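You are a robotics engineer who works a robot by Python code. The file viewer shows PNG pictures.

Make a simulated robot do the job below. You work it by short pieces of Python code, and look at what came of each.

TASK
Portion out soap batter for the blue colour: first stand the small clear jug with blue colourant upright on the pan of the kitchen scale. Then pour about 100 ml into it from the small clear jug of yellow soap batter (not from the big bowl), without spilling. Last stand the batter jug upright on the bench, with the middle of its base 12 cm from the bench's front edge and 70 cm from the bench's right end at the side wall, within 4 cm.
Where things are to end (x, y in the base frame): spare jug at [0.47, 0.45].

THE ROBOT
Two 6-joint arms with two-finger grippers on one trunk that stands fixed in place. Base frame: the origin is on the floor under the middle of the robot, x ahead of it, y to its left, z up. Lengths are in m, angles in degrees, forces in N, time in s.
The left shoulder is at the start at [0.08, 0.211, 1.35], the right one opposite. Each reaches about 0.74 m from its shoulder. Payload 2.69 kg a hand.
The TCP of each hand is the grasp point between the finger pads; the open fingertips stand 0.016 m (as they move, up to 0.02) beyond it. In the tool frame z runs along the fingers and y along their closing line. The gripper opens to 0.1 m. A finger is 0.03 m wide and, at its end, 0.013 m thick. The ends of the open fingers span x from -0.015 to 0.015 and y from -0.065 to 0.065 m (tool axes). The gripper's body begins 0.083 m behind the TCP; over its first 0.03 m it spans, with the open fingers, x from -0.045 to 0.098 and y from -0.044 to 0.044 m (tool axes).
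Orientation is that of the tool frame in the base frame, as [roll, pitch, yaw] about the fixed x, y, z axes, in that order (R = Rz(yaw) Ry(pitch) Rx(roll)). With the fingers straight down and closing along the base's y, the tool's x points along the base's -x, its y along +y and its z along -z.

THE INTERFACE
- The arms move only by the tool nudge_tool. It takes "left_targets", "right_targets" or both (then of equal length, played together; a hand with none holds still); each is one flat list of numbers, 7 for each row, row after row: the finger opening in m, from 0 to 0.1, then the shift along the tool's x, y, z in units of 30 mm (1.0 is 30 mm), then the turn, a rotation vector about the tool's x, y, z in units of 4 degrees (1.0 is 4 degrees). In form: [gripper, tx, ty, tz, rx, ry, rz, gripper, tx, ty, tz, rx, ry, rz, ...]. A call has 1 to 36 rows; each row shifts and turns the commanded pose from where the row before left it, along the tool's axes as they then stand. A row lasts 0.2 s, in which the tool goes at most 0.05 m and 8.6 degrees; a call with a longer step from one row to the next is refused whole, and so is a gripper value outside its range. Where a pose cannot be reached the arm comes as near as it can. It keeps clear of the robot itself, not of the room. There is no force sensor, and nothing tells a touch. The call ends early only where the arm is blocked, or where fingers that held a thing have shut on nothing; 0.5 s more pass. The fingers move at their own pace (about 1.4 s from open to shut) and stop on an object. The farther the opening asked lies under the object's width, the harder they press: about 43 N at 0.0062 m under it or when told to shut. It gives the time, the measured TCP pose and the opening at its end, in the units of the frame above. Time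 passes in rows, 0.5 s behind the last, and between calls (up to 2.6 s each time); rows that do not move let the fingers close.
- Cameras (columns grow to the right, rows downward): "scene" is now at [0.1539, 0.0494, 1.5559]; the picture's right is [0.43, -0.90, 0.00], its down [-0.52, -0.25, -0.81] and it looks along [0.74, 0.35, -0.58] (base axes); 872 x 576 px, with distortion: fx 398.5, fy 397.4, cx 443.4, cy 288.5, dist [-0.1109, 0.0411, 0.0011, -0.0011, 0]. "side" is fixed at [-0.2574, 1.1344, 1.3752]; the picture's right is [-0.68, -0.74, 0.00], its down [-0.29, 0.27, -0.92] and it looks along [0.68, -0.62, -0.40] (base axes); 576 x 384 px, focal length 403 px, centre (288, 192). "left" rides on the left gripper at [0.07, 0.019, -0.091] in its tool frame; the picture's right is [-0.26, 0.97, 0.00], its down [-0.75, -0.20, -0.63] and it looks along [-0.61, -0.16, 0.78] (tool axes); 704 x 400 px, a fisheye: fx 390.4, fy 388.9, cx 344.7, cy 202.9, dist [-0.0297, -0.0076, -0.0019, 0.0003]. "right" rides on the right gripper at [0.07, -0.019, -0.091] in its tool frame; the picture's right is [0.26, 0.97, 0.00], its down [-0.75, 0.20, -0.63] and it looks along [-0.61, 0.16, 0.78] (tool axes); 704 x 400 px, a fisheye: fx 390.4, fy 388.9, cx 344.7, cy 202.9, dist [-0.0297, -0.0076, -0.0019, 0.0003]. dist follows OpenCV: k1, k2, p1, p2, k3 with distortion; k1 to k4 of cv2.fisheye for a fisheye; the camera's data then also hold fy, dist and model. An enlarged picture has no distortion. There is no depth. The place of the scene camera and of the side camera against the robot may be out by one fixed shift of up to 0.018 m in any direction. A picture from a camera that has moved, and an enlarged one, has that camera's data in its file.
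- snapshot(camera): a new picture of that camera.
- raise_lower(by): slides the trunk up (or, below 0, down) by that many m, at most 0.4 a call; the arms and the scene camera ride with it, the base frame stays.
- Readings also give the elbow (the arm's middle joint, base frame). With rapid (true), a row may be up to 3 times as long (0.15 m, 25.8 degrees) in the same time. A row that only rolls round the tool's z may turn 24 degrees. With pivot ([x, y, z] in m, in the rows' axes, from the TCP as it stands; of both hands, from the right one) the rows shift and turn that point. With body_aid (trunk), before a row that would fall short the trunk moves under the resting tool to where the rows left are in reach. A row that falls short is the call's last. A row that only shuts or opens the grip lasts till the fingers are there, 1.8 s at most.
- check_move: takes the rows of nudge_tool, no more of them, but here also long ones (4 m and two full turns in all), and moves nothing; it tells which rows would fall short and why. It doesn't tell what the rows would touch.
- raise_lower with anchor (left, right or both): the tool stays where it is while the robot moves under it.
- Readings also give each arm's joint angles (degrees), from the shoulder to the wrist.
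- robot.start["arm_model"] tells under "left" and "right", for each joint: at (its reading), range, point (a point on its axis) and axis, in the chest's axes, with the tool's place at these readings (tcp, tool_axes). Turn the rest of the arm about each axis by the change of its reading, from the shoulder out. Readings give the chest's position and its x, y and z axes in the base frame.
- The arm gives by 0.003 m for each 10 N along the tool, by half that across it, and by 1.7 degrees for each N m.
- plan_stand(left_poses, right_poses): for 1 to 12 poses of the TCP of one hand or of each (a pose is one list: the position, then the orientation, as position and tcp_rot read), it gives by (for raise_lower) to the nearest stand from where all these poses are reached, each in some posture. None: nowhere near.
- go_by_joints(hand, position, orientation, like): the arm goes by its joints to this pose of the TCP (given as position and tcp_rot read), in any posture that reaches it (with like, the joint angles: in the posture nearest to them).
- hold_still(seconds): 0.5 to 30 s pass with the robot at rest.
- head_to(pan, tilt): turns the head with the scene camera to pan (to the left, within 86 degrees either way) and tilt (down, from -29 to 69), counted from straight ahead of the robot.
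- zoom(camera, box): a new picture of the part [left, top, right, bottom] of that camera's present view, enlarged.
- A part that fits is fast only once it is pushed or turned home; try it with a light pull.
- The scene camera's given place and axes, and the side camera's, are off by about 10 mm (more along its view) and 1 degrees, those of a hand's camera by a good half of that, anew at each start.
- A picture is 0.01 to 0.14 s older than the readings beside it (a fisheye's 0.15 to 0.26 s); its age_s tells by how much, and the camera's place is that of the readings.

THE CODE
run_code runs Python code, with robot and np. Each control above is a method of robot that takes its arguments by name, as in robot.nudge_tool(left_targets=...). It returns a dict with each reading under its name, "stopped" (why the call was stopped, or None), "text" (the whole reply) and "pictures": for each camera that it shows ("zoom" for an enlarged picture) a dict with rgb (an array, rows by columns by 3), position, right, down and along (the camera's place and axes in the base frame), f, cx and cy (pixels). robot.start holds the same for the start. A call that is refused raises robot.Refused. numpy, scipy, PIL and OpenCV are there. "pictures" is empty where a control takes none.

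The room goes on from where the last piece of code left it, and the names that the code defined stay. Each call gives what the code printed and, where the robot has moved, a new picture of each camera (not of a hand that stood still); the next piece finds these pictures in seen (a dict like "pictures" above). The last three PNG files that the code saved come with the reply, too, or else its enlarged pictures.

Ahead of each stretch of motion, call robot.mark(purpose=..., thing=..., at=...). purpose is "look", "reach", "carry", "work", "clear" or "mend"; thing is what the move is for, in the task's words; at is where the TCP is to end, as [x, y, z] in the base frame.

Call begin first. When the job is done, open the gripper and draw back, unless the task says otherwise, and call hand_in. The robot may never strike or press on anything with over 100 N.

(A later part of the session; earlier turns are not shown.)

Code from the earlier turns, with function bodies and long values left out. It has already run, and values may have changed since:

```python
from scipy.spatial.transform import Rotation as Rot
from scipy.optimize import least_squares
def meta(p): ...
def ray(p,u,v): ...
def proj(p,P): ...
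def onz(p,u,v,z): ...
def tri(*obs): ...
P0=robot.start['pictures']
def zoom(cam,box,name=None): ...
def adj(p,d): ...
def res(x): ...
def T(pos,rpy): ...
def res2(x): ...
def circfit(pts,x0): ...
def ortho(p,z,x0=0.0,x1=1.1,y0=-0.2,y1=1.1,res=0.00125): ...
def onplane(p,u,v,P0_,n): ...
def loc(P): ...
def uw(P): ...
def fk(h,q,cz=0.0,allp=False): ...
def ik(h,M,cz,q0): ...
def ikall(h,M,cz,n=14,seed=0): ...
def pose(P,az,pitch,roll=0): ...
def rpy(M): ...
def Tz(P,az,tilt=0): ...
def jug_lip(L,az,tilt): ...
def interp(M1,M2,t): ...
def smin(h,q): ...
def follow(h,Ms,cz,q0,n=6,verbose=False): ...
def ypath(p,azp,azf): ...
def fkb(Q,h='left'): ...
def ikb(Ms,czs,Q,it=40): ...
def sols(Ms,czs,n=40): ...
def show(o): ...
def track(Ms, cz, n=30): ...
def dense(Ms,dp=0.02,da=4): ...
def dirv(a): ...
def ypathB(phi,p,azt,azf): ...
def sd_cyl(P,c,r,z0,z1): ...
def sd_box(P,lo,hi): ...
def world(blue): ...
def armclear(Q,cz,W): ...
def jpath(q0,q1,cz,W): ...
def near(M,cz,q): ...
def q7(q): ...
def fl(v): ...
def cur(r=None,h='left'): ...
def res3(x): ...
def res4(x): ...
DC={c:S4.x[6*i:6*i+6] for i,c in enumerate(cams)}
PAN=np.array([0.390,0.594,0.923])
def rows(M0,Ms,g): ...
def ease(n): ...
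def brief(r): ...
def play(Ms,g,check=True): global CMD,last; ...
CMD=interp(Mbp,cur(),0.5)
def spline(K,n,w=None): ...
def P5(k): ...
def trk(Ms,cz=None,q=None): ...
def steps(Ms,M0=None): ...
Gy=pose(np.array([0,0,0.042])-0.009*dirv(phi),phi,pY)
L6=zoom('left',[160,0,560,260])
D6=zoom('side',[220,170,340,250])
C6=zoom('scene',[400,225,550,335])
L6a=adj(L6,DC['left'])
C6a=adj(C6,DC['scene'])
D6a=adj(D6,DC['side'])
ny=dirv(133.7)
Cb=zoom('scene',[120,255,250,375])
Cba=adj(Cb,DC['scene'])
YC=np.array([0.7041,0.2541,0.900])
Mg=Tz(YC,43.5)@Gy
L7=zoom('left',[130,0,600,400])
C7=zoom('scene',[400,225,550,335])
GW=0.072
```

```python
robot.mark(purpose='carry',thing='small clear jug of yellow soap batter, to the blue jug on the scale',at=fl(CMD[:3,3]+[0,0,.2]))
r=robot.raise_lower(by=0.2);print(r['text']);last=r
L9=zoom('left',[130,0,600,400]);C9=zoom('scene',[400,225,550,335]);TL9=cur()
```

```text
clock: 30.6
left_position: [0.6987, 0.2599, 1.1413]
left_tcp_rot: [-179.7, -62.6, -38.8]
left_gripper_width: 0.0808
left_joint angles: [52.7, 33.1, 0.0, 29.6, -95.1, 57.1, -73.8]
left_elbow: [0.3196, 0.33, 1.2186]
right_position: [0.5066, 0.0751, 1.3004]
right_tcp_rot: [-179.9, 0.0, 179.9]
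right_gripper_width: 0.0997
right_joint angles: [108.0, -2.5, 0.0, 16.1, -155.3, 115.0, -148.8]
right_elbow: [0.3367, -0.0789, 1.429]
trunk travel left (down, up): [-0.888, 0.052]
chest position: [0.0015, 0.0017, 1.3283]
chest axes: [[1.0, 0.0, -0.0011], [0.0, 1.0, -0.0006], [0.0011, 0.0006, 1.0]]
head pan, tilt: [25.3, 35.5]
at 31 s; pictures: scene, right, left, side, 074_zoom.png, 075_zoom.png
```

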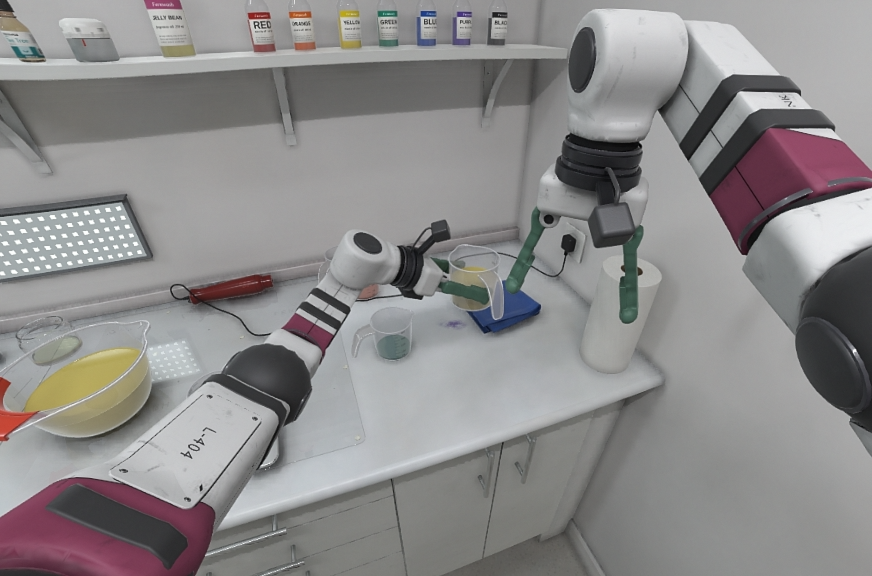

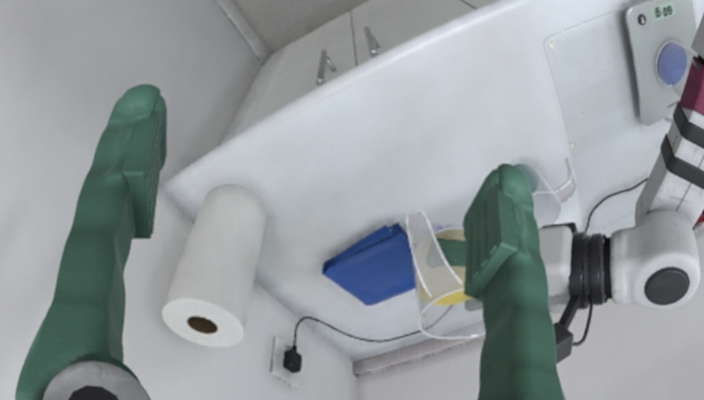

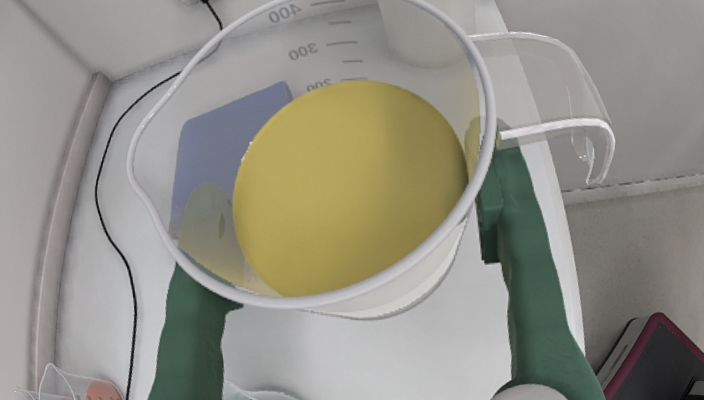

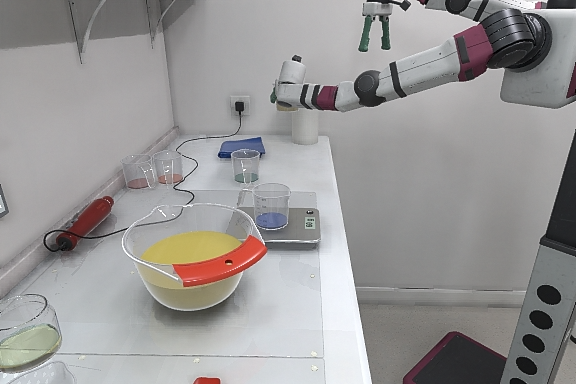

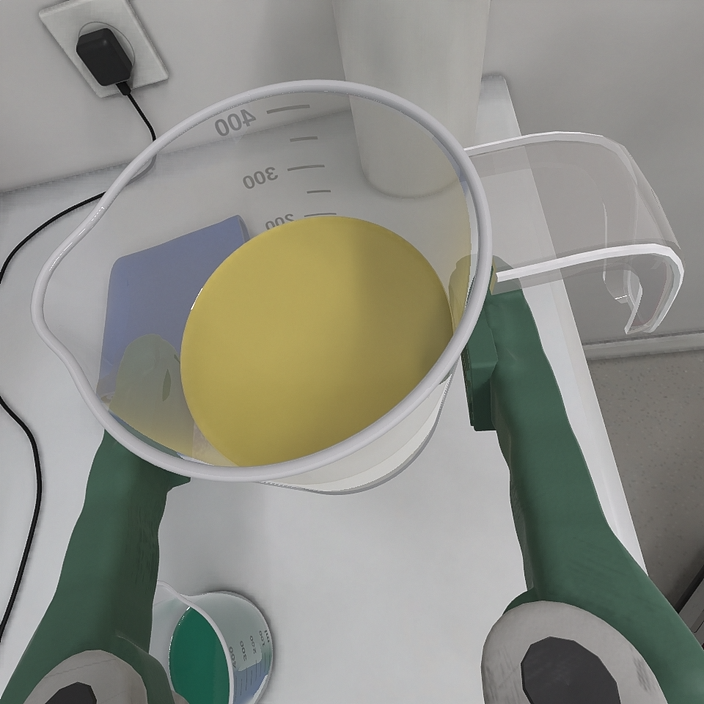

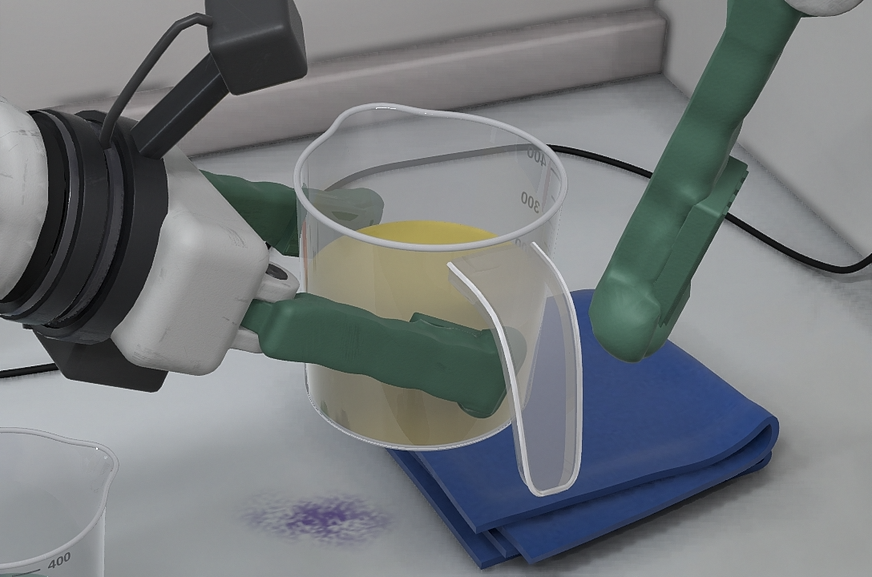

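```python
def fitjug(Lp,Cp,rimL,rimC,baseL,baseC,roots,M0):
    La=adj(Lp,DC['left']);Ca=adj(Cp,DC['scene'])
    def mk(x):
        M=M0.copy();M[:3,3]+=x[:3];M[:3,:3]=M0[:3,:3]@Rot.from_rotvec(x[3:6]).as_matrix();return M
    def r(x):
        M=mk(x);n=M[:3,2];o=[]
        for p,pts,h,R in((La,rimL,.0841,.0443),(Ca,rimC,.0841,.0441),(La,baseL,0.001,.0388),(Ca,baseC,0.001,.0388)):
            c=M[:3,3]+h*n
            o+=[np.linalg.norm(onplane(p,u,v,c,n)-c)-R for u,v in pts]
        for p,sg,u,v in zip((La,La,Ca,Ca),(1,-1,1,-1),*zip(*roots)):
            P=(M@[-.0447,sg*.0147,.0797,1])[:3];oo,d=ray(p,u,v);o+=list(np.cross(P-oo,d))
        return np.array(o)*1e3
    q=least_squares(r,np.zeros(6),x_scale=.01);print('rms',np.sqrt(np.mean(q.fun**2)).round(2));return mk(q.x)
J7=fitjug(L7,C7,[(320,90),(440,130),(490,240),(440,372),(320,460),(220,479),(130,450),(180,135)],[(289,180),(559,188),(430,253),(500,129),(340,236)],[(340,497),(420,452)],[(415,456),(330,434),(480,446)],[(499,294),(478,163),(434,270),(522,252)],Tz(YC,44))
print(J7[:3,3],Rot.from_matrix(J7[:3,:3]).as_euler('ZYX',degrees=True))
J9=fitjug(L9,C9,[(315,86),(435,125),(485,235),(440,367),(320,459),(230,474),(140,447),(180,134)],[(297,178),(564,184),(430,249),(505,127),(345,231)],[(340,494),(418,452)],[(420,450),(335,428),(485,440)],[(498,277),(466,151),(449,264),(534,244)],Tz(YC+[0,0,.2],48))
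print(J9[:3,3],Rot.from_matrix(J9[:3,:3]).as_euler('ZYX',degrees=True))
G9=np.linalg.inv(J9)@TL9;print(G9,Gy)
L9a=adj(L9,DC['left'])
print('spout outline',[ (np.linalg.inv(J9)@[*onplane(L9a,u,v,(J9@[0,0,.0838,1])[:3],J9[:3,2]),1])[:2].round(4).tolist() for u,v in[(103,208),(70,243),(47,272),(37,305),(46,335),(70,365),(88,397)]])
C9a=adj(C9,DC['scene'])
print('spout outline',[ (np.linalg.inv(J9)@[*onplane(C9a,u,v,(J9@[0,0,.0838,1])[:3],J9[:3,2]),1])[:2].round(4).tolist() for u,v in[(430,113),(380,105),(352,110),(338,122),(325,137)]])
# volume model
gx,gy,gz=np.meshgrid(np.arange(-.045,.056,.001),np.arange(-.045,.0451,.001),np.arange(.0035,.0845,.001),indexing='ij')
def mkvol(sp):
    rr=0.0379+(0.0430-0.0379)*gz/0.084;th=np.abs(np.arctan2(gy,gx))
    rr=rr+sp*np.clip((gz-.06)/.024,0,1)**1.5*np.exp(-(th/0.27)**2)
    m=np.hypot(gx,gy)<rr;return gx[m],gz[m]
for sp in(0.0105,0):
    vx,vz=mkvol(sp)
    print('level .0425',(vz<.0428).sum()*1e-3,'full',len(vz)*1e-3)
    print([(t,round(((-(vx-.043-sp)*np.sin(np.radians(t))+(vz-.084)*np.cos(np.radians(t)))<0).sum()*1e-3)) for t in range(34,70,2)])
```

```text
rms 0.48
[0.7044 0.2531 0.899 ] [44.2006  0.7874 -0.1173]
rms 0.53
[0.7061 0.2532 1.0981] [47.9213  0.6118  0.4593]
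[[ 0.0168 -0.998   0.0609 -0.0004]
 [-0.4523 -0.0619 -0.8897  0.0103]
 [ 0.8917 -0.0126 -0.4525  0.0432]
 [ 0.      0.      0.      1.    ]] [[ 0.0632 -0.9903  0.124  -0.0013]
 [-0.4496 -0.1392 -0.8823  0.0089]
 [ 0.891   0.     -0.454   0.042 ]
 [ 0.      0.      0.      1.    ]]
spout outline [[0.038, -0.0217], [0.0457, -0.0133], [0.0507, -0.0062], [0.0514, 0.0025], [0.0471, 0.011], [0.0393, 0.0193], [0.0337, 0.027]]
spout outline [[0.0391, -0.0204], [0.0508, -0.007], [0.0512, 0.0035], [0.0452, 0.0115], [0.0374, 0.0199]]
level .0425 194.17600000000002 full 420.951
[(34, 224), (36, 210), (38, 195), (40, 179), (42, 163), (44, 147), (46, 131), (48, 116), (50, 102), (52, 89), (54, 77), (56, 66), (58, 55), (60, 46), (62, 37), (64, 29), (66, 22), (68, 16)]
level .0425 194.17600000000002 full 418.765
[(34, 260), (36, 249), (38, 237), (40, 224), (42, 211), (44, 197), (46, 183), (48, 168), (50, 154), (52, 140), (54, 127), (56, 114), (58, 102), (60, 91), (62, 80), (64, 70), (66, 61), (68, 52)]
at 31 s; pictures: none, as the robot has not moved
```

```python
LIP=np.array([0.0515,0,0.084]);BP=np.array([0.3905,0.595,1.008])
th=np.radians(np.arange(0,360,4))
def jugpts():
    P=[]
    for h in np.linspace(0,.085,12):
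        r_=.0388+.0052*h/.085+(.0015 if h>.08 else 0)+.008*np.clip((h-.06)/.025,0,1)**1.5*np.exp(-(((th+np.pi)%(2*np.pi)-np.pi)/.3)**2)
        P+=list(np.stack([r_*np.cos(th),r_*np.sin(th),h+0*th],1))
    for x_,h,w in[(-.05,.08,.015),(-.06,.08,.014),(-.07,.077,.013),(-.078,.068,.012),(-.085,.054,.011),(-.091,.038,.01),(-.096,.022,.008)]:
        P+=[[x_,w,h],[x_,-w,h],[x_,0,h]]
    return np.array(P)
JP=jugpts()
def boxpts(lo,hi,n=7):
    g=np.stack(np.meshgrid(*[np.linspace(a,b,n) for a,b in zip(lo,hi)]),-1).reshape(-1,3);return g
def handpts(w):
    P=[]
    for sg in(-1,1):
        for z_ in np.linspace(-.08,.018,25):
            yo=.045+(w/2+.015-.045)*(z_+.08)/.09;hx=.015 if z_>0 else .0125
            P+=[[x_,sg*y_,z_] for x_ in(-hx,0,hx) for y_ in(yo,yo-.013)]
    return np.concatenate([P,boxpts([-.028,-.044,-.115],[.028,.044,-.083]),boxpts([-.045,-.022,-.125],[0,.022,-.083]),boxpts([.06,0,-.125],[.098,.044,-.08])]+[np.stack([.045*np.cos(th),.045*np.sin(th),0*th+z_],1) for z_ in(-.115,-.14,-.17,-.2,-.24)])
from scipy.spatial import cKDTree
def tf(M,P):return P@M[:3,:3].T+M[:3,3]
BT=cKDTree(tf(Tz([BP[0],BP[1],.9235],21),JP));HP=handpts(.081)
def clr(Ms,HP=HP):
    return round(min(BT.query(tf(M@np.linalg.inv(G9),JP))[0].min() for M in Ms),4),round(min(BT.query(tf(M,HP))[0].min() for M in Ms),4)
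for tl in(30,36,42,50,60):
    print(tl,[(hh,clr([jug_lip(BP-dirv(76)*.014+[0,0,hh],76,tl)@G9])) for hh in(.03,.04,.05,.06)])
def PL(k):return jug_lip(k[:3],k[3],k[4])@G9
for az in(72,76,80):
    print(az)
    for tl,hh in((0,.095),(20,.075),(36,.052),(46,.043),(54,.038),(62,.034)):
        print('  ',tl,show([o for o in sols([PL([*(BP-dirv(az)*.014+[0,0,hh]),az,tl])],1.33)[0] if o[0][4]>0]))
```

```text
30 [(0.03, (np.float64(0.0029), np.float64(0.0011))), (0.04, (np.float64(0.0046), np.float64(0.0013))), (0.05, (np.float64(0.0091), np.float64(0.0025))), (0.06, (np.float64(0.0143), np.float64(0.0061)))]
36 [(0.03, (np.float64(0.0038), np.float64(0.0014))), (0.04, (np.float64(0.009), np.float64(0.0028))), (0.05, (np.float64(0.0151), np.float64(0.0011))), (0.06, (np.float64(0.0213), np.float64(0.0066)))]
42 [(0.03, (np.float64(0.0071), np.float64(0.0022))), (0.04, (np.float64(0.0141), np.float64(0.0036))), (0.05, (np.float64(0.0211), np.float64(0.0062))), (0.06, (np.float64(0.0281), np.float64(0.0119)))]
50 [(0.03, (np.float64(0.0129), np.float64(0.0005))), (0.04, (np.float64(0.0208), np.float64(0.0049))), (0.05, (np.float64(0.0286), np.float64(0.0139))), (0.06, (np.float64(0.0367), np.float64(0.0202)))]
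60 [(0.03, (np.float64(0.0202), np.float64(0.0066))), (0.04, (np.float64(0.0289), np.float64(0.0131))), (0.05, (np.float64(0.038), np.float64(0.022))), (0.06, (np.float64(0.0468), np.float64(0.031)))]
72
   0 [-34, 69, 83, -8, 30, -113] -0.038
   20 [-28, 68, 73, -18, 46, -88] -0.048
   36 [-20, 64, 60, -24, 61, -72] -0.048
   46 [-15, 63, 52, -27, 71, -64] -0.044
   54 [-10, 61, 44, -28, 79, -57] -0.039
   62 [-4, 60, 35, -30, 87, -52] -0.031
76
   0 [-35, 69, 88, -3, 22, -116] -0.029
   20 [-31, 68, 78, -15, 38, -88] -0.047
   36 [-23, 65, 67, -21, 53, -71] -0.050
   46 [-19, 63, 59, -23, 62, -63] -0.048
   54 [-15, 62, 52, -24, 70, -56] -0.044
   62 [-10, 61, 45, -26, 78, -50] -0.039
80
   0 [-36, 69, 95, 5, 13, -123] -0.013 | [-40, 75, 104, 50, 7, -162] 0.004
   20 [-32, 68, 83, -12, 31, -88] -0.042
   36 [-26, 65, 72, -19, 45, -71] -0.052
   46 [-22, 63, 65, -20, 54, -62] -0.050
   54 [-18, 62, 59, -21, 61, -56] -0.048
   62 [-14, 61, 53, -22, 69, -49] -0.044
at 31 s; pictures: none, as the robot has not moved
```

```python
for az in(72,78):
  for back,side in((.014,0),(.02,0),(.018,.006)):
    o=[]
    for tl in(25,32,38,44,50,56,62):
        for hh in np.arange(.02,.12,.002):
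            if min(clr([PL([*(BP-dirv(az)*back+dirv(az-90)*side+[0,0,hh]),az,tl])]))>=.010:break
        o.append((tl,round(hh,3)))
    print(az,back,side,[(a,float(b)) for a,b in o])
def pk(tl):
    az=np.interp(tl,[32,60],[74,77]);hh=np.interp(tl,[25,32,38,44,50,56,62],[.078,.068,.059,.051,.044,.038,.033])
    return [*(BP-dirv(az)*.018+dirv(az-90)*.003+[0,0,hh]),az,tl]
print([clr([PL(pk(t))]) for t in range(32,64,4)])
CMD=Mg.copy();CMD[:3,3]=0.5*(cur()[:3,3]+Mg[:3,3]+[0,0,.2]);CMD=interp(CMD,cur(),0.3)
J0=CMD@np.linalg.inv(G9);l0=(J0@[*LIP,1])[:3];print(l0,Rot.from_matrix(J0[:3,:3]).as_euler('ZYX',degrees=True))
K=[[*l0,48,0.5],[.60,.41,1.15,54,0],[.47,.52,1.12,64,3],[.405,.562,1.102,71,20],pk(33)]
Ms=[PL(k) for k in spline(K,30)];steps(Ms);Q=trk(Ms);print(np.round(Q[::3]));print(clr(Ms),armclear(Q,1.33,world(PAN)))
Mp_=[PL(pk(t)) for t in(40,46,52,58,62)];trk(Mp_,q=Q[-1])
print(robot.check_move(left_targets=rows(CMD,Ms+Mp_,GW))['text'])
```

```text
72 0.014 0 [(25, 0.064), (32, 0.066), (38, 0.062), (44, 0.056), (50, 0.046), (56, 0.042), (62, 0.034)]
72 0.02 0 [(25, 0.068), (32, 0.066), (38, 0.058), (44, 0.05), (50, 0.042), (56, 0.036), (62, 0.032)]
72 0.018 0.006 [(25, 0.068), (32, 0.066), (38, 0.06), (44, 0.05), (50, 0.044), (56, 0.036), (62, 0.032)]
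78 0.014 0 [(25, 0.064), (32, 0.066), (38, 0.062), (44, 0.056), (50, 0.046), (56, 0.042), (62, 0.034)]
78 0.02 0 [(25, 0.068), (32, 0.066), (38, 0.058), (44, 0.05), (50, 0.042), (56, 0.036), (62, 0.032)]
78 0.018 0.006 [(25, 0.068), (32, 0.066), (38, 0.06), (44, 0.05), (50, 0.044), (56, 0.036), (62, 0.032)]
[(np.float64(0.0245), np.float64(0.0125)), (np.float64(0.0257), np.float64(0.0097)), (np.float64(0.0262), np.float64(0.0097)), (np.float64(0.0263), np.float64(0.0118)), (np.float64(0.0266), np.float64(0.0107)), (np.float64(0.0263), np.float64(0.0105)), (np.float64(0.0262), np.float64(0.0113)), (np.float64(0.026), np.float64(0.0118))]
[0.741  0.2917 1.1817] [47.9413  0.6909  0.1741]
max step 0.0275 4.6
err 0.0000 sm -0.069..-0.040 mg 27 step 7 [-26.  68.  70. -19.  51. -74.]
[[ 53.  33.  30. -95.  57. -74.]
 [ 50.  34.  34. -95.  57. -72.]
 [ 42.  38.  45. -93.  58. -68.]
 [ 31.  44.  56. -87.  56. -64.]
 [ 18.  51.  66. -77.  52. -65.]
 [  2.  59.  72. -62.  45. -72.]
 [-13.  65.  76. -43.  39. -82.]
 [-25.  70.  80. -24.  38. -87.]
 [-29.  71.  78. -16.  43. -83.]
 [-27.  69.  73. -18.  49. -77.]
 [-26.  68.  70. -19.  51. -74.]]
(np.float64(0.0248), np.float64(0.0116)) {'bench': (0.117, 0.192), 'scale': (0.093, 0.177), 'bowl': (0.117, 0.117), 'green': (0.121, 0.219), 'yellow': (0.132, 0.232), 'blue': (0.016, 0.131)}
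err 0.0000 sm -0.049..-0.042 mg 40 step 7 [-12.  61.  49. -24.  74. -49.]
every row is in reach
at 31 s; pictures: scene, side
```

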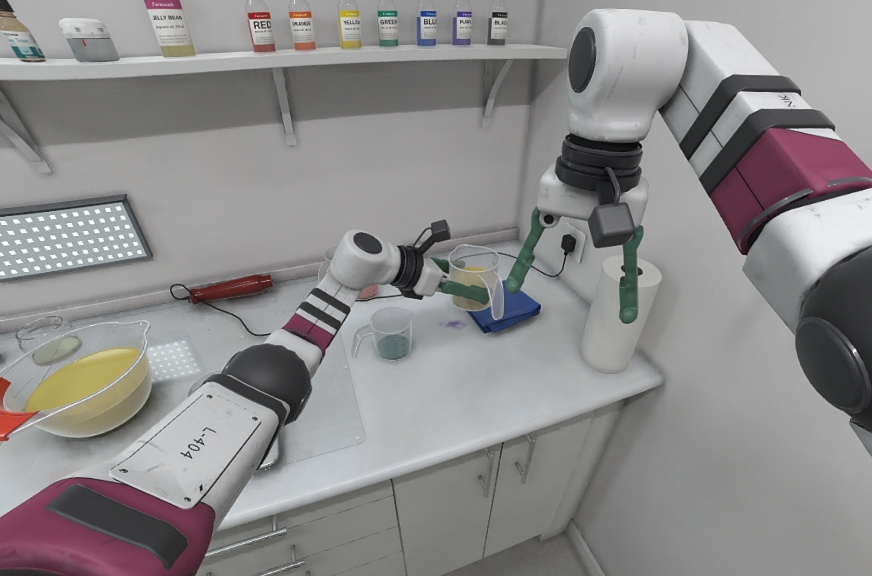

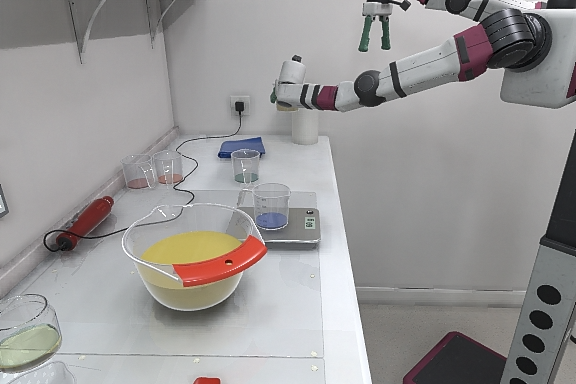

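```python
K=[[*l0,48,0.5],[.60,.41,1.15,54,0],[.47,.52,1.12,64,3],[.405,.562,1.102,71,19],pk(30)]
Ms=[PL(k) for k in spline(K,28)];steps(Ms);print(clr(Ms))
robot.mark(purpose='carry',thing='small clear jug of yellow soap batter, to the blue jug on the scale',at=fl(Ms[-1][:3,3]))
play(Ms,GW)
L10=zoom('left',[30,0,560,400]);D10=zoom('side',[205,140,370,250]);R10=zoom('right',[610,0,704,130])
```

```text
max step 0.029 4.6
(np.float64(0.0237), np.float64(0.0144))
{'stopped': None, 'clock': 36.8, 'left_position': [0.3605, 0.5173, 1.0693], 'left_tcp_rot': [131.1, -50.1, 29.5], 'left_gripper_width': 0.0804, 'left_joint angles': [-28.1, 68.5, 0.0, 73.2, -17.0, 47.9, -78.2], 'chest position': [0.0008, 0.0014, 1.3285]}
err mm [ 0.0326  0.4108 -0.1401] deg [0.2279 0.1909 0.2293]
at 37 s; pictures: scene, left, side, 081_zoom.png, 082_zoom.png, 083_zoom.png
```

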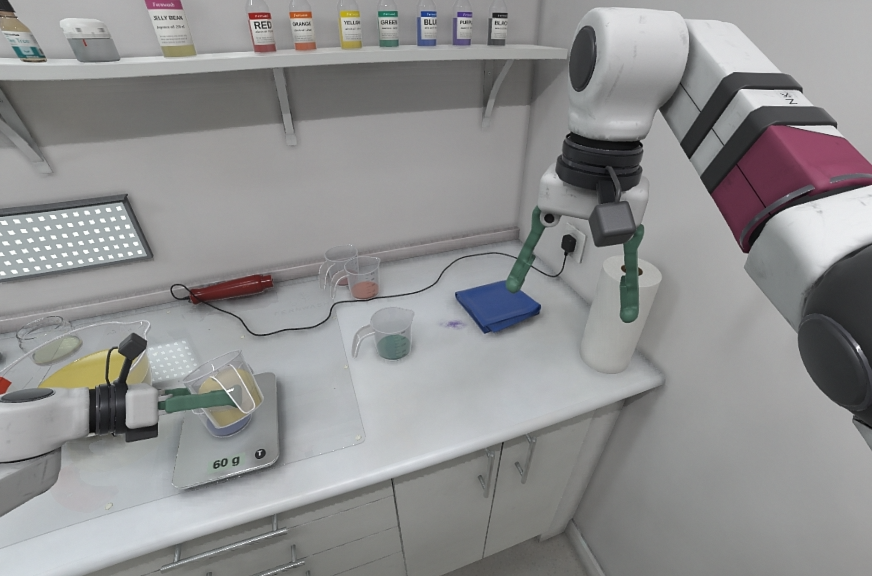

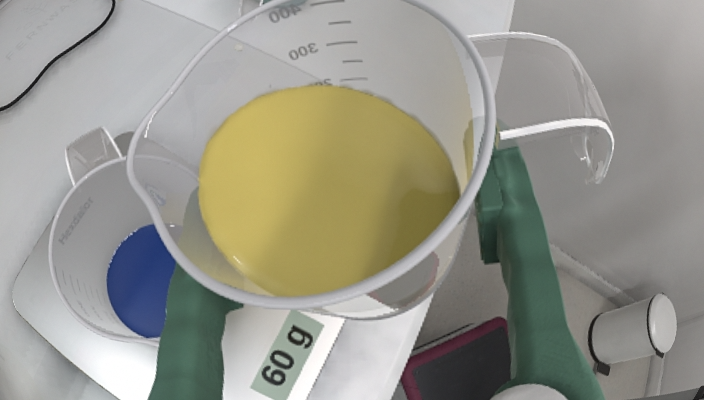

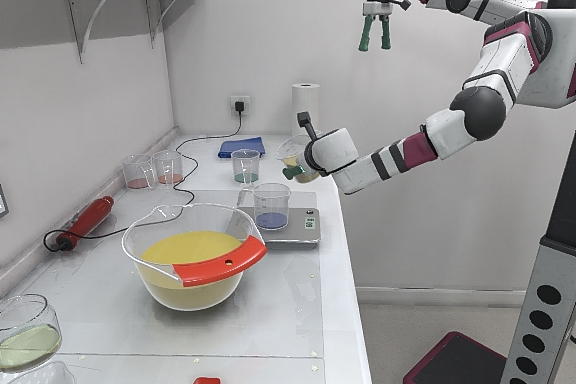

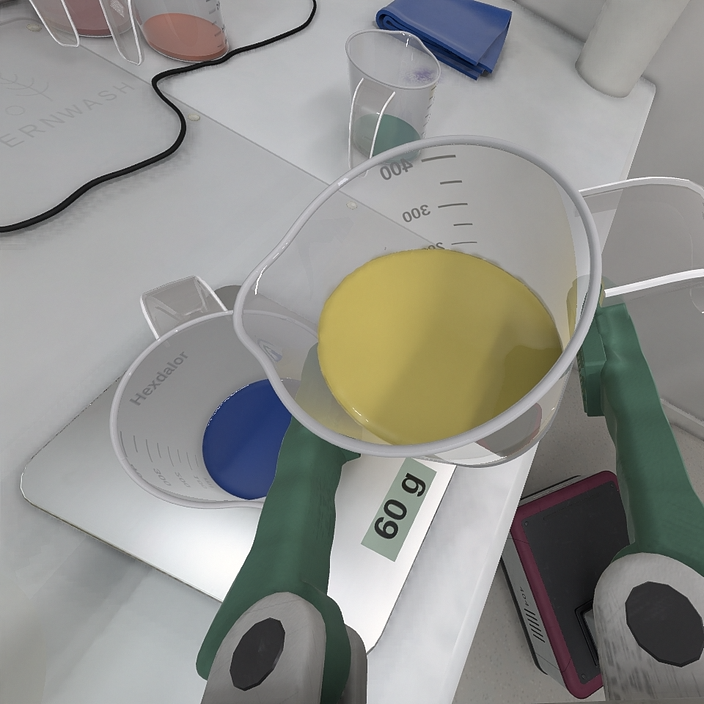

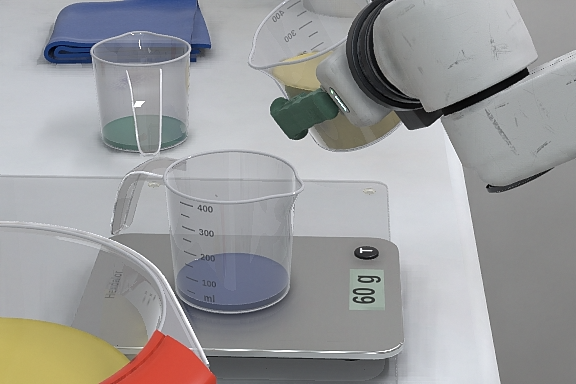

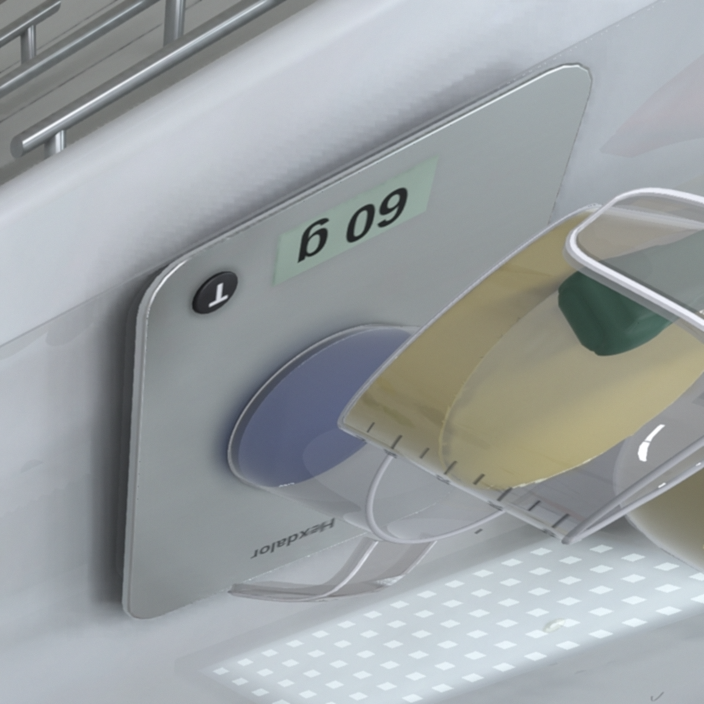

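```python
La=adj(L10,DC['left']);Da=adj(D10,DC['side']);Ra=adj(R10,DC['right'])
print(circfit([(La,113,425),(La,140,358),(La,215,314),(La,135,477),(La,205,506),(La,300,321),(Da,165,177),(Da,230,152),(Da,230,204),(Ra,368,510),(Ra,410,541),(Ra,385,465)],[.39,.59,1.0,.044]))
print(tri((La,238,320),(Da,250,61)),(cur()@np.linalg.inv(G9)@[*LIP,1])[:3])
```

```text
(array([0.3905, 0.5967, 1.0061, 0.0451]), array([ 0.4,  0.9,  1.5,  0.1,  0.2,  2.4, -1.2, -1.6, -0.3, -0.3, -1.4, -0.6]))
(array([0.386 , 0.5795, 1.083 ]), [0.0028081030531592398, 0.0028081030531593816]) [0.3882 0.5773 1.0791]
at 37 s; pictures: none, as the robot has not moved
```

```python
def pk(tl):
    az=np.interp(tl,[32,60],[74,77]);hh=np.interp(tl,[25,32,38,44,50,56,62,70],[.078,.068,.059,.051,.044,.038,.033,.028])
    bk=np.interp(tl,[30,38],[.018,.015])
    return [*(BP-dirv(az)*bk+dirv(az-90)*.003+[0,0,hh]),az,tl]
tls=[31,33,35.2,37.2,39,40.5,41.8,43,44.2,45.4,46.5,47.5,48.4,49]
Ms=[PL(pk(t)) for t in tls];print(clr(Ms))
robot.mark(purpose='work',thing='pour about 100 ml of yellow soap batter into the jug with blue colourant',at=fl(Ms[-1][:3,3]))
play(Ms,GW);tl=49
L11=zoom('left',[30,0,560,400]);D11=zoom('side',[205,140,370,250])
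```

```text
(np.float64(0.0238), np.float64(0.0073))
{'stopped': None, 'clock': 40.0, 'left_position': [0.3629, 0.5193, 1.0669], 'left_tcp_rot': [114.8, -35.1, 42.6], 'left_gripper_width': 0.0804, 'left_joint angles': [-18.8, 63.7, 0.0, 59.5, -22.4, 63.2, -60.0], 'chest position': [0.0006, 0.0013, 1.3285]}
err mm [-0.9214 -0.0628  1.3572] deg [0.2348 0.2677 0.085 ]
at 41 s; pictures: scene, left, side, 087_zoom.png, 088_zoom.png
```

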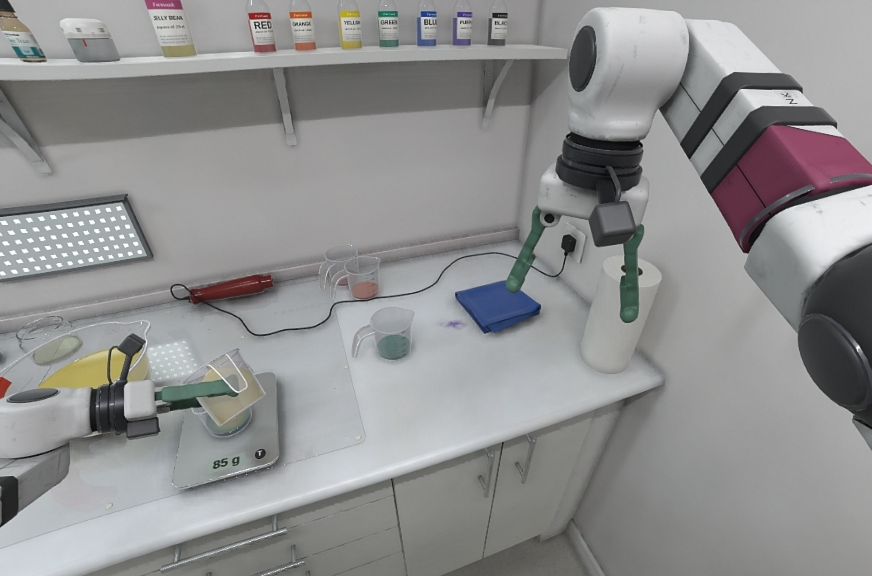

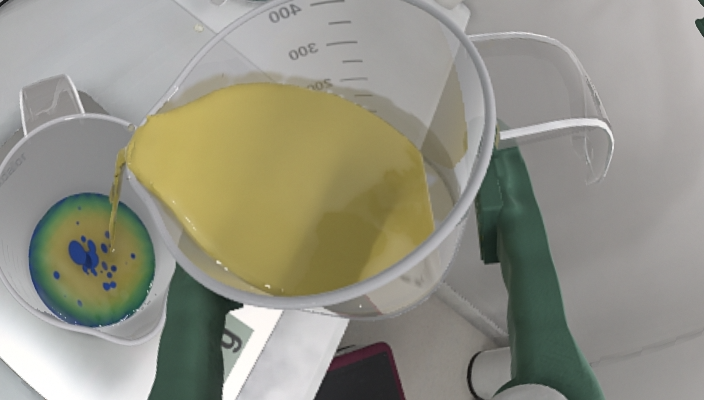

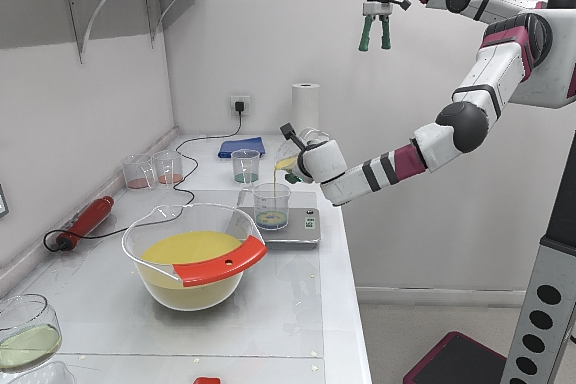

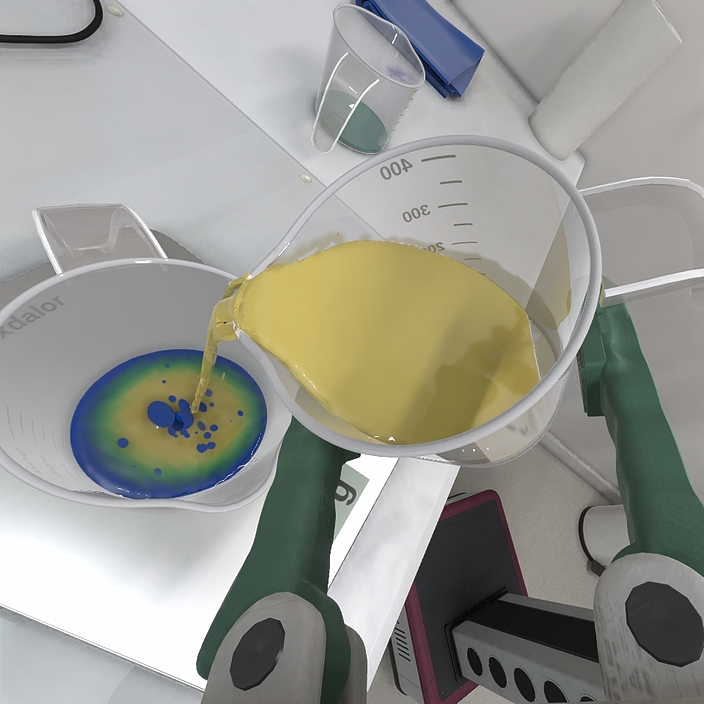

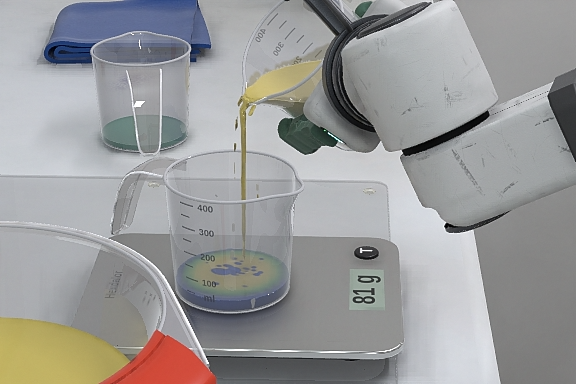

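```python
def pk(tl):
    az=np.interp(tl,[32,60],[74,77]);hh=np.interp(tl,[25,32,38,44,50,56,62,70],[.078,.068,.060,.053,.0445,.041,.036,.031])
    bk=np.interp(tl,[30,38,49,55],[.018,.015,.015,.012])
    return [*(BP-dirv(az)*bk+dirv(az-90)*.003+[0,0,hh]),az,tl]
Da0=zoom('side',[205,140,370,250])
Ms=[PL(pk(t)) for t in [49.8,50.8,51.8,52.8,53.7,54.5,55]];print(clr(Ms))
play(Ms,GW,check=False);tl=55
L12=zoom('left',[0,0,500,400]);D12=zoom('side',[205,140,370,250])
```

```text
(np.float64(0.0248), np.float64(0.0092))
{'stopped': None, 'clock': 44.1, 'left_position': [0.3651, 0.5237, 1.0686], 'left_tcp_rot': [111.0, -30.1, 44.9], 'left_gripper_width': 0.0804, 'left_joint angles': [-15.0, 62.6, 0.0, 53.6, -23.5, 69.1, -55.0], 'chest position': [0.0008, 0.0014, 1.3285]}
err mm [-0.6599  0.1119 -0.0722] deg [ 0.0343 -0.0166  0.2788]
at 45 s; pictures: scene, left, side, 090_zoom.png, 092_zoom.png, 093_zoom.png
```

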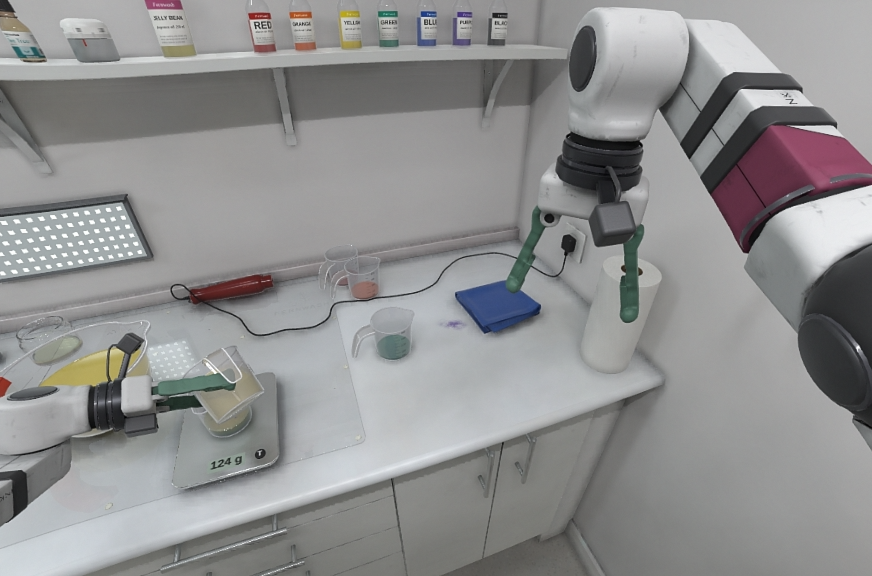

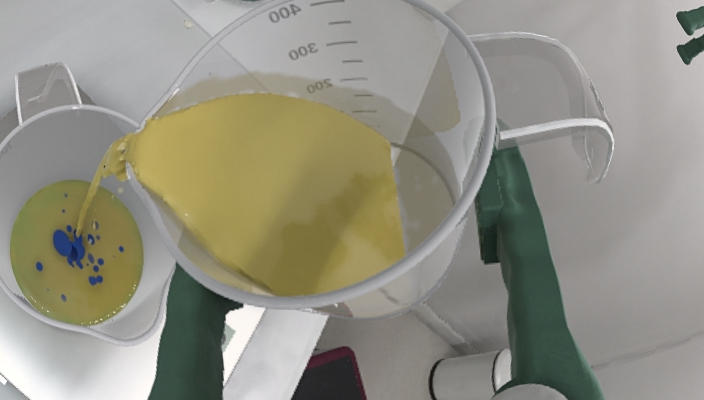

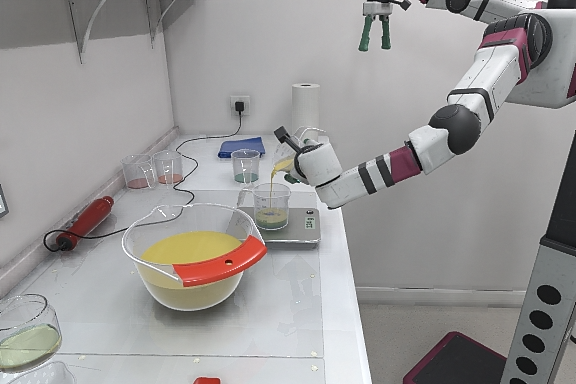

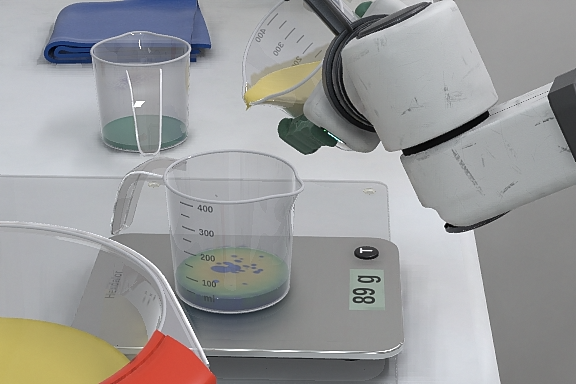

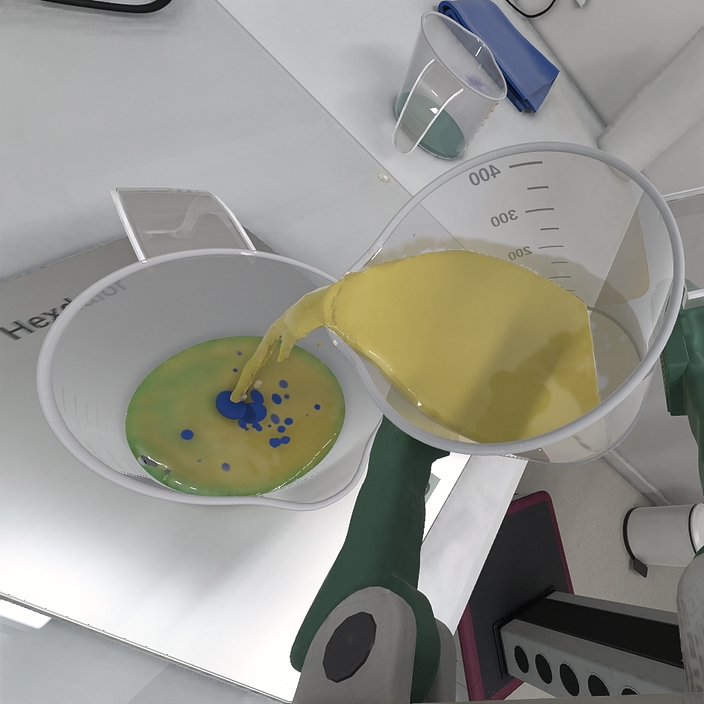

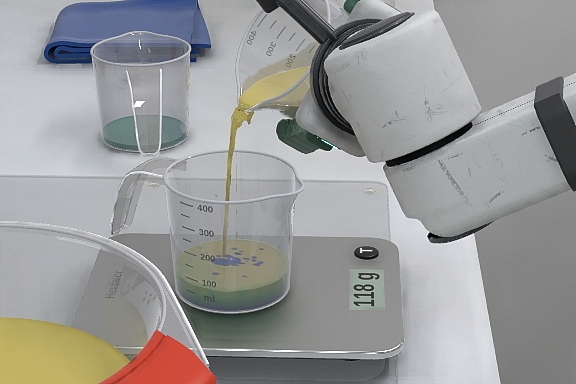

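```python
D13=zoom('side',[232,172,328,236])
vx,vz=mkvol(0.0075)
for off in(0,.003,.005,.006,.007):
    print(off,[(t,round(((-(vx-.0505)*np.sin(np.radians(t))+(vz-.084)*np.cos(np.radians(t)))<off).sum()*1e-3)) for t in (49,55,58,59,60,61,62)])
```

```text
0 [(49, 123), (55, 84), (58, 67), (59, 62), (60, 57), (61, 52), (62, 48)]
0.003 [(49, 143), (55, 102), (58, 83), (59, 78), (60, 72), (61, 67), (62, 62)]
0.005 [(49, 158), (55, 114), (58, 95), (59, 90), (60, 84), (61, 78), (62, 73)]
0.006 [(49, 165), (55, 121), (58, 102), (59, 96), (60, 89), (61, 84), (62, 78)]
0.007 [(49, 172), (55, 128), (58, 108), (59, 102), (60, 96), (61, 90), (62, 84)]
at 47 s; pictures: 095_zoom.png
```

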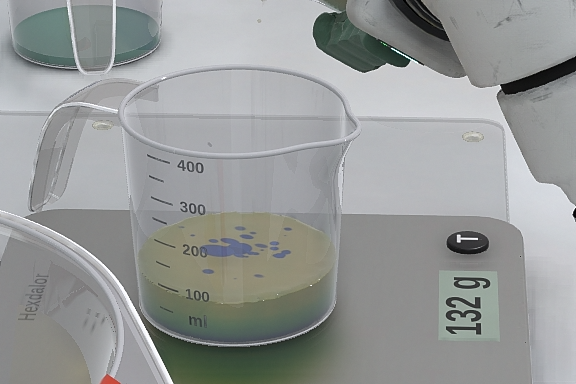

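```python
Ms=[PL(pk(t)) for t in [55.8,56.7,57.6,58.4,59.0,59.3]];print(clr(Ms))
play(Ms,GW,check=False);tl=59.3
```

```text
(np.float64(0.0257), np.float64(0.0097))
{'stopped': None, 'clock': 48.7, 'left_position': [0.3656, 0.5244, 1.0707], 'left_tcp_rot': [108.3, -26.5, 46.7], 'left_gripper_width': 0.0804, 'left_joint angles': [-12.8, 61.7, 0.0, 50.2, -23.7, 72.4, -51.7], 'chest position': [0.0009, 0.0013, 1.3285]}
err mm [-1.0989 -0.559   0.6748] deg [-0.0878  0.1377  0.3198]
at 49 s; pictures: scene, left, side
```

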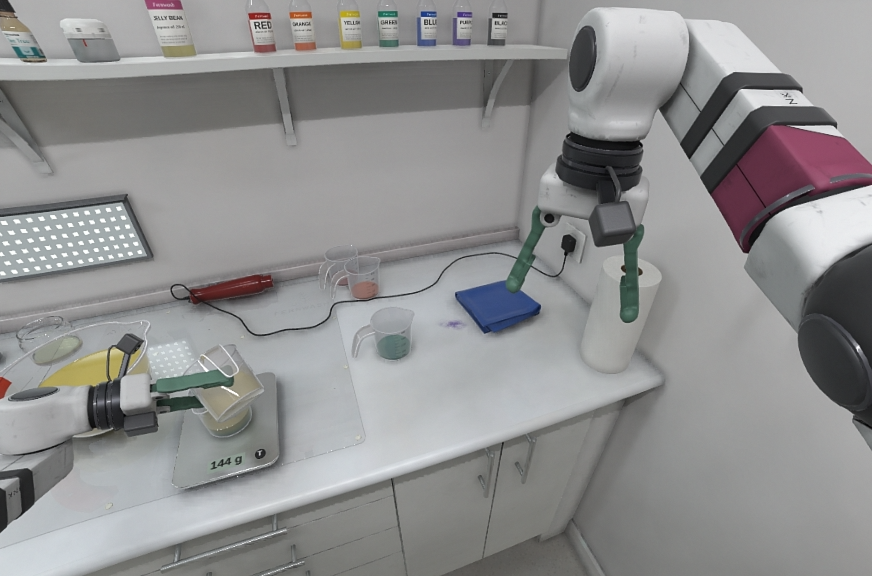

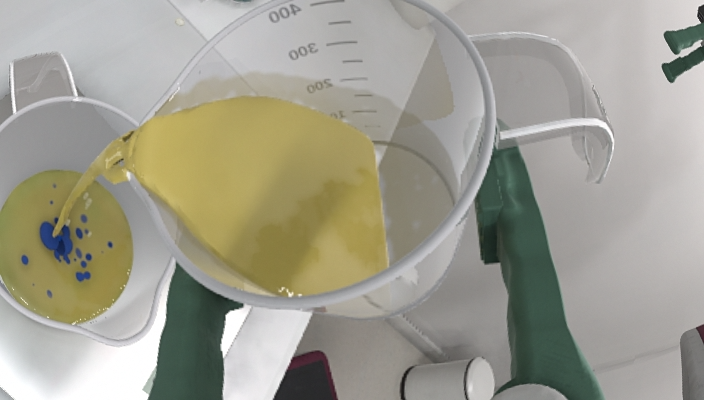

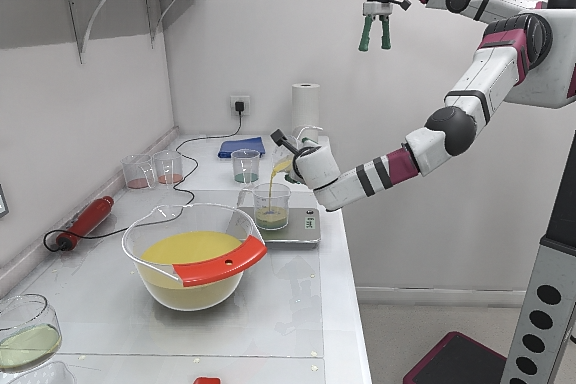

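```python
D14=zoom('side',[232,172,328,236]);L14=zoom('left',[0,0,500,400])
```

```text
at 53 s; pictures: 098_zoom.png, 099_zoom.png
```

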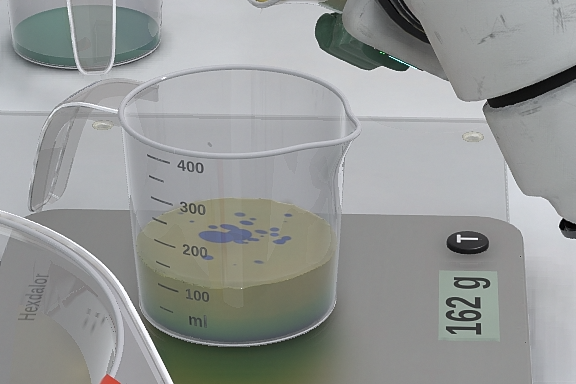

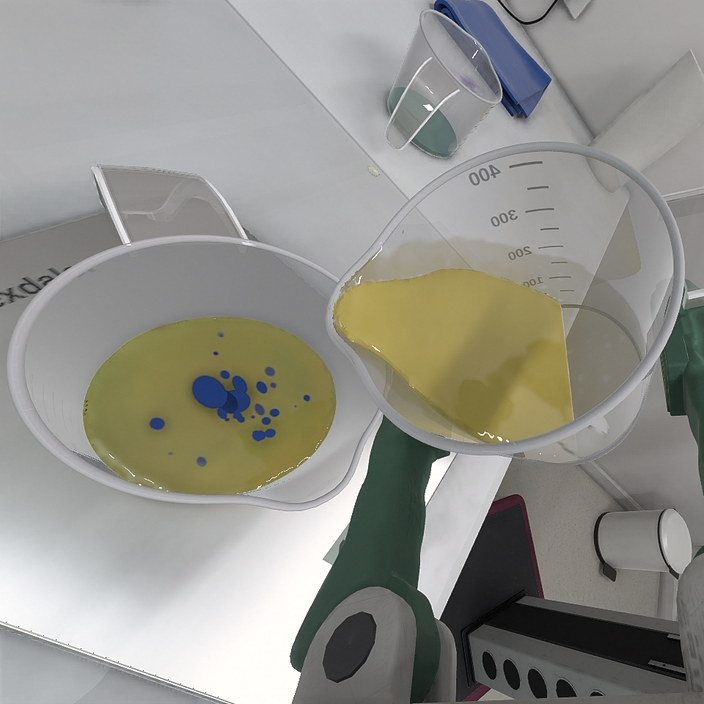

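```python
SC=adj(P0['scene'],DC['scene']);SD=adj(P0['side'],DC['side']);LF=adj(P0['left'],DC['left']);RT=adj(P0['right'],DC['right'])
print('front',[uw(onz(SD,u,v,0.888)) for u,v in[(329,140),(372,383)]],uw(onz(SC,393,484,0.865)),uw(onz(SC,500,447,0.865)))
print('right end',[uw(onz(SC,u,v,0.899)) for u,v in[(655,372),(585,308),(520,246)]],[uw(onz(RT,u,v,0.899)) for u,v in[(352,353),(275,287),(172,195)]])
FP=np.array([0.471,0.446,0.9045]);azF=73
def PJ(P,az,tilt=0):return [*(Tz(P,az,tilt)@[*LIP,1])[:3],az,tilt]
Mback=[PL(pk(59.3+(34-59.3)*t)) for t in ease(7)]
K=[pk(34),[.408,.562,1.10,73,17],PJ(FP+[-.018,.016,.075],73,0),PJ(FP+[-.001,.001,.032],azF),PJ(FP+[0,0,.007],azF)]
Mc=[PL(k) for k in spline(K,17)]
steps(Mback+Mc);Q=trk(Mback+Mc);print(clr(Mback),clr(Mc),clr(Mc[-6:]))
Mf=PL(PJ(FP,azF));W=world(PAN)
print('scale',[min(W['scale'](tf(M,HP)).min(),W['scale'](tf(M@np.linalg.inv(G9),JP)).min()).round(3) for M in Mc+[Mf]])
HO=handpts(.1);apf=dirv(azF-86)*np.cos(np.radians(22))-np.array([0,0,np.sin(np.radians(22))])
Mo=[]
for d in np.linspace(0,.075,6):
    M=Mf.copy();M[:3,3]-=d*apf;Mo.append(M)
print('open',[(round(BT.query(tf(M,HO))[0].min(),3),W['scale'](tf(M,HO)).min().round(3)) for M in Mo]);Qo=trk(Mo,q=Q[-1]);print(armclear(Qo,1.3285,W))
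```

```text
front [array([ 0.5124, -0.7005]), array([0.5185, 0.5765])] [ 0.5223 -0.1146] [ 0.5251 -0.3265]
right end [array([ 0.549 , -0.7235]), array([ 0.8005, -0.7144]), array([ 1.1597, -0.7144])] [array([ 1.1621, -0.7101]), array([ 0.8341, -0.7098]), array([ 0.5426, -0.7234])]
max step 0.0255 5.7
err 0.0000 sm -0.059..-0.042 mg 36 step 10 [ -5.  41.  64. -56.  30. -94.]
(np.float64(0.0241), np.float64(0.0083)) (np.float64(0.0244), np.float64(0.012)) (np.float64(0.0761), np.float64(0.0342))
scale [np.float64(0.081), np.float64(0.083), np.float64(0.087), np.float64(0.091), np.float64(0.093), np.float64(0.092), np.float64(0.086), np.float64(0.076), np.float64(0.064), np.float64(0.052), np.float64(0.043), np.float64(0.037), np.float64(0.035), np.float64(0.035), np.float64(0.027), np.float64(0.022), np.float64(0.021), np.float64(0.014)]
open [(np.float64(0.036), np.float64(0.014)), (np.float64(0.035), np.float64(0.019)), (np.float64(0.034), np.float64(0.015)), (np.float64(0.029), np.float64(0.013)), (np.float64(0.029), np.float64(0.018)), (np.float64(0.027), np.float64(0.024))]
err 0.0000 sm -0.054..-0.049 mg 46 step 3 [-20.  48.  77. -43.  27. -99.]
{'bench': (0.024, 0.078), 'scale': (0.019, 0.058), 'bowl': (0.164, 0.164), 'green': (0.178, 0.33), 'yellow': (0.228, 0.386), 'blue': (0.018, 0.054)}
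at 53 s; pictures: none, as the robot has not moved
```

```python
FP=np.array([0.469,0.445,0.9045]);azF=75
K=[pk(34),[.408,.562,1.10,73,17],PJ(FP+[-.018,.016,.075],74,0),PJ(FP+[-.001,.001,.032],azF),PJ(FP+[0,0,.007],azF)]
Mc=[PL(k) for k in spline(K,17)];Q=trk(Mback+Mc);Mf=PL(PJ(FP,azF))
robot.mark(purpose='work',thing='end the pour: tip the batter jug back',at=fl(Mback[-1][:3,3]))
play(Mback,GW)
robot.mark(purpose='carry',thing='batter jug, upright onto the bench',at=fl(Mf[:3,3]))
play(Mc,GW)
L15=zoom('left',[130,0,600,400]);C15=zoom('scene',[230,350,380,460]);D15=zoom('side',[240,160,340,240])
```

```text
err 0.0000 sm -0.058..-0.042 mg 36 step 11 [ -7.  41.  66. -57.  27. -91.]
{'stopped': None, 'clock': 54.3, 'left_position': [0.3599, 0.5192, 1.069], 'left_tcp_rot': [126.9, -46.8, 32.7], 'left_gripper_width': 0.0804, 'left_joint angles': [-25.8, 67.8, 0.0, 69.6, -19.0, 52.2, -73.3], 'chest position': [0.0005, 0.0012, 1.3285]}
err mm [-1.1324  1.4581  0.5013] deg [ 0.071  -0.0924 -0.0217]
{'stopped': None, 'clock': 58.5, 'left_position': [0.4567, 0.4475, 0.9549], 'left_tcp_rot': [-178.5, -63.4, -12.9], 'left_gripper_width': 0.0804, 'left_joint angles': [-7.0, 41.0, 0.0, 66.3, -56.4, 27.3, -92.0], 'chest position': [0.0007, 0.001, 1.3285]}
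err mm [-2.2105  0.208   0.2369] deg [-0.12    0.3126  0.006 ]
at 59 s; pictures: scene, left, side, 104_zoom.png, 105_zoom.png, 106_zoom.png
```

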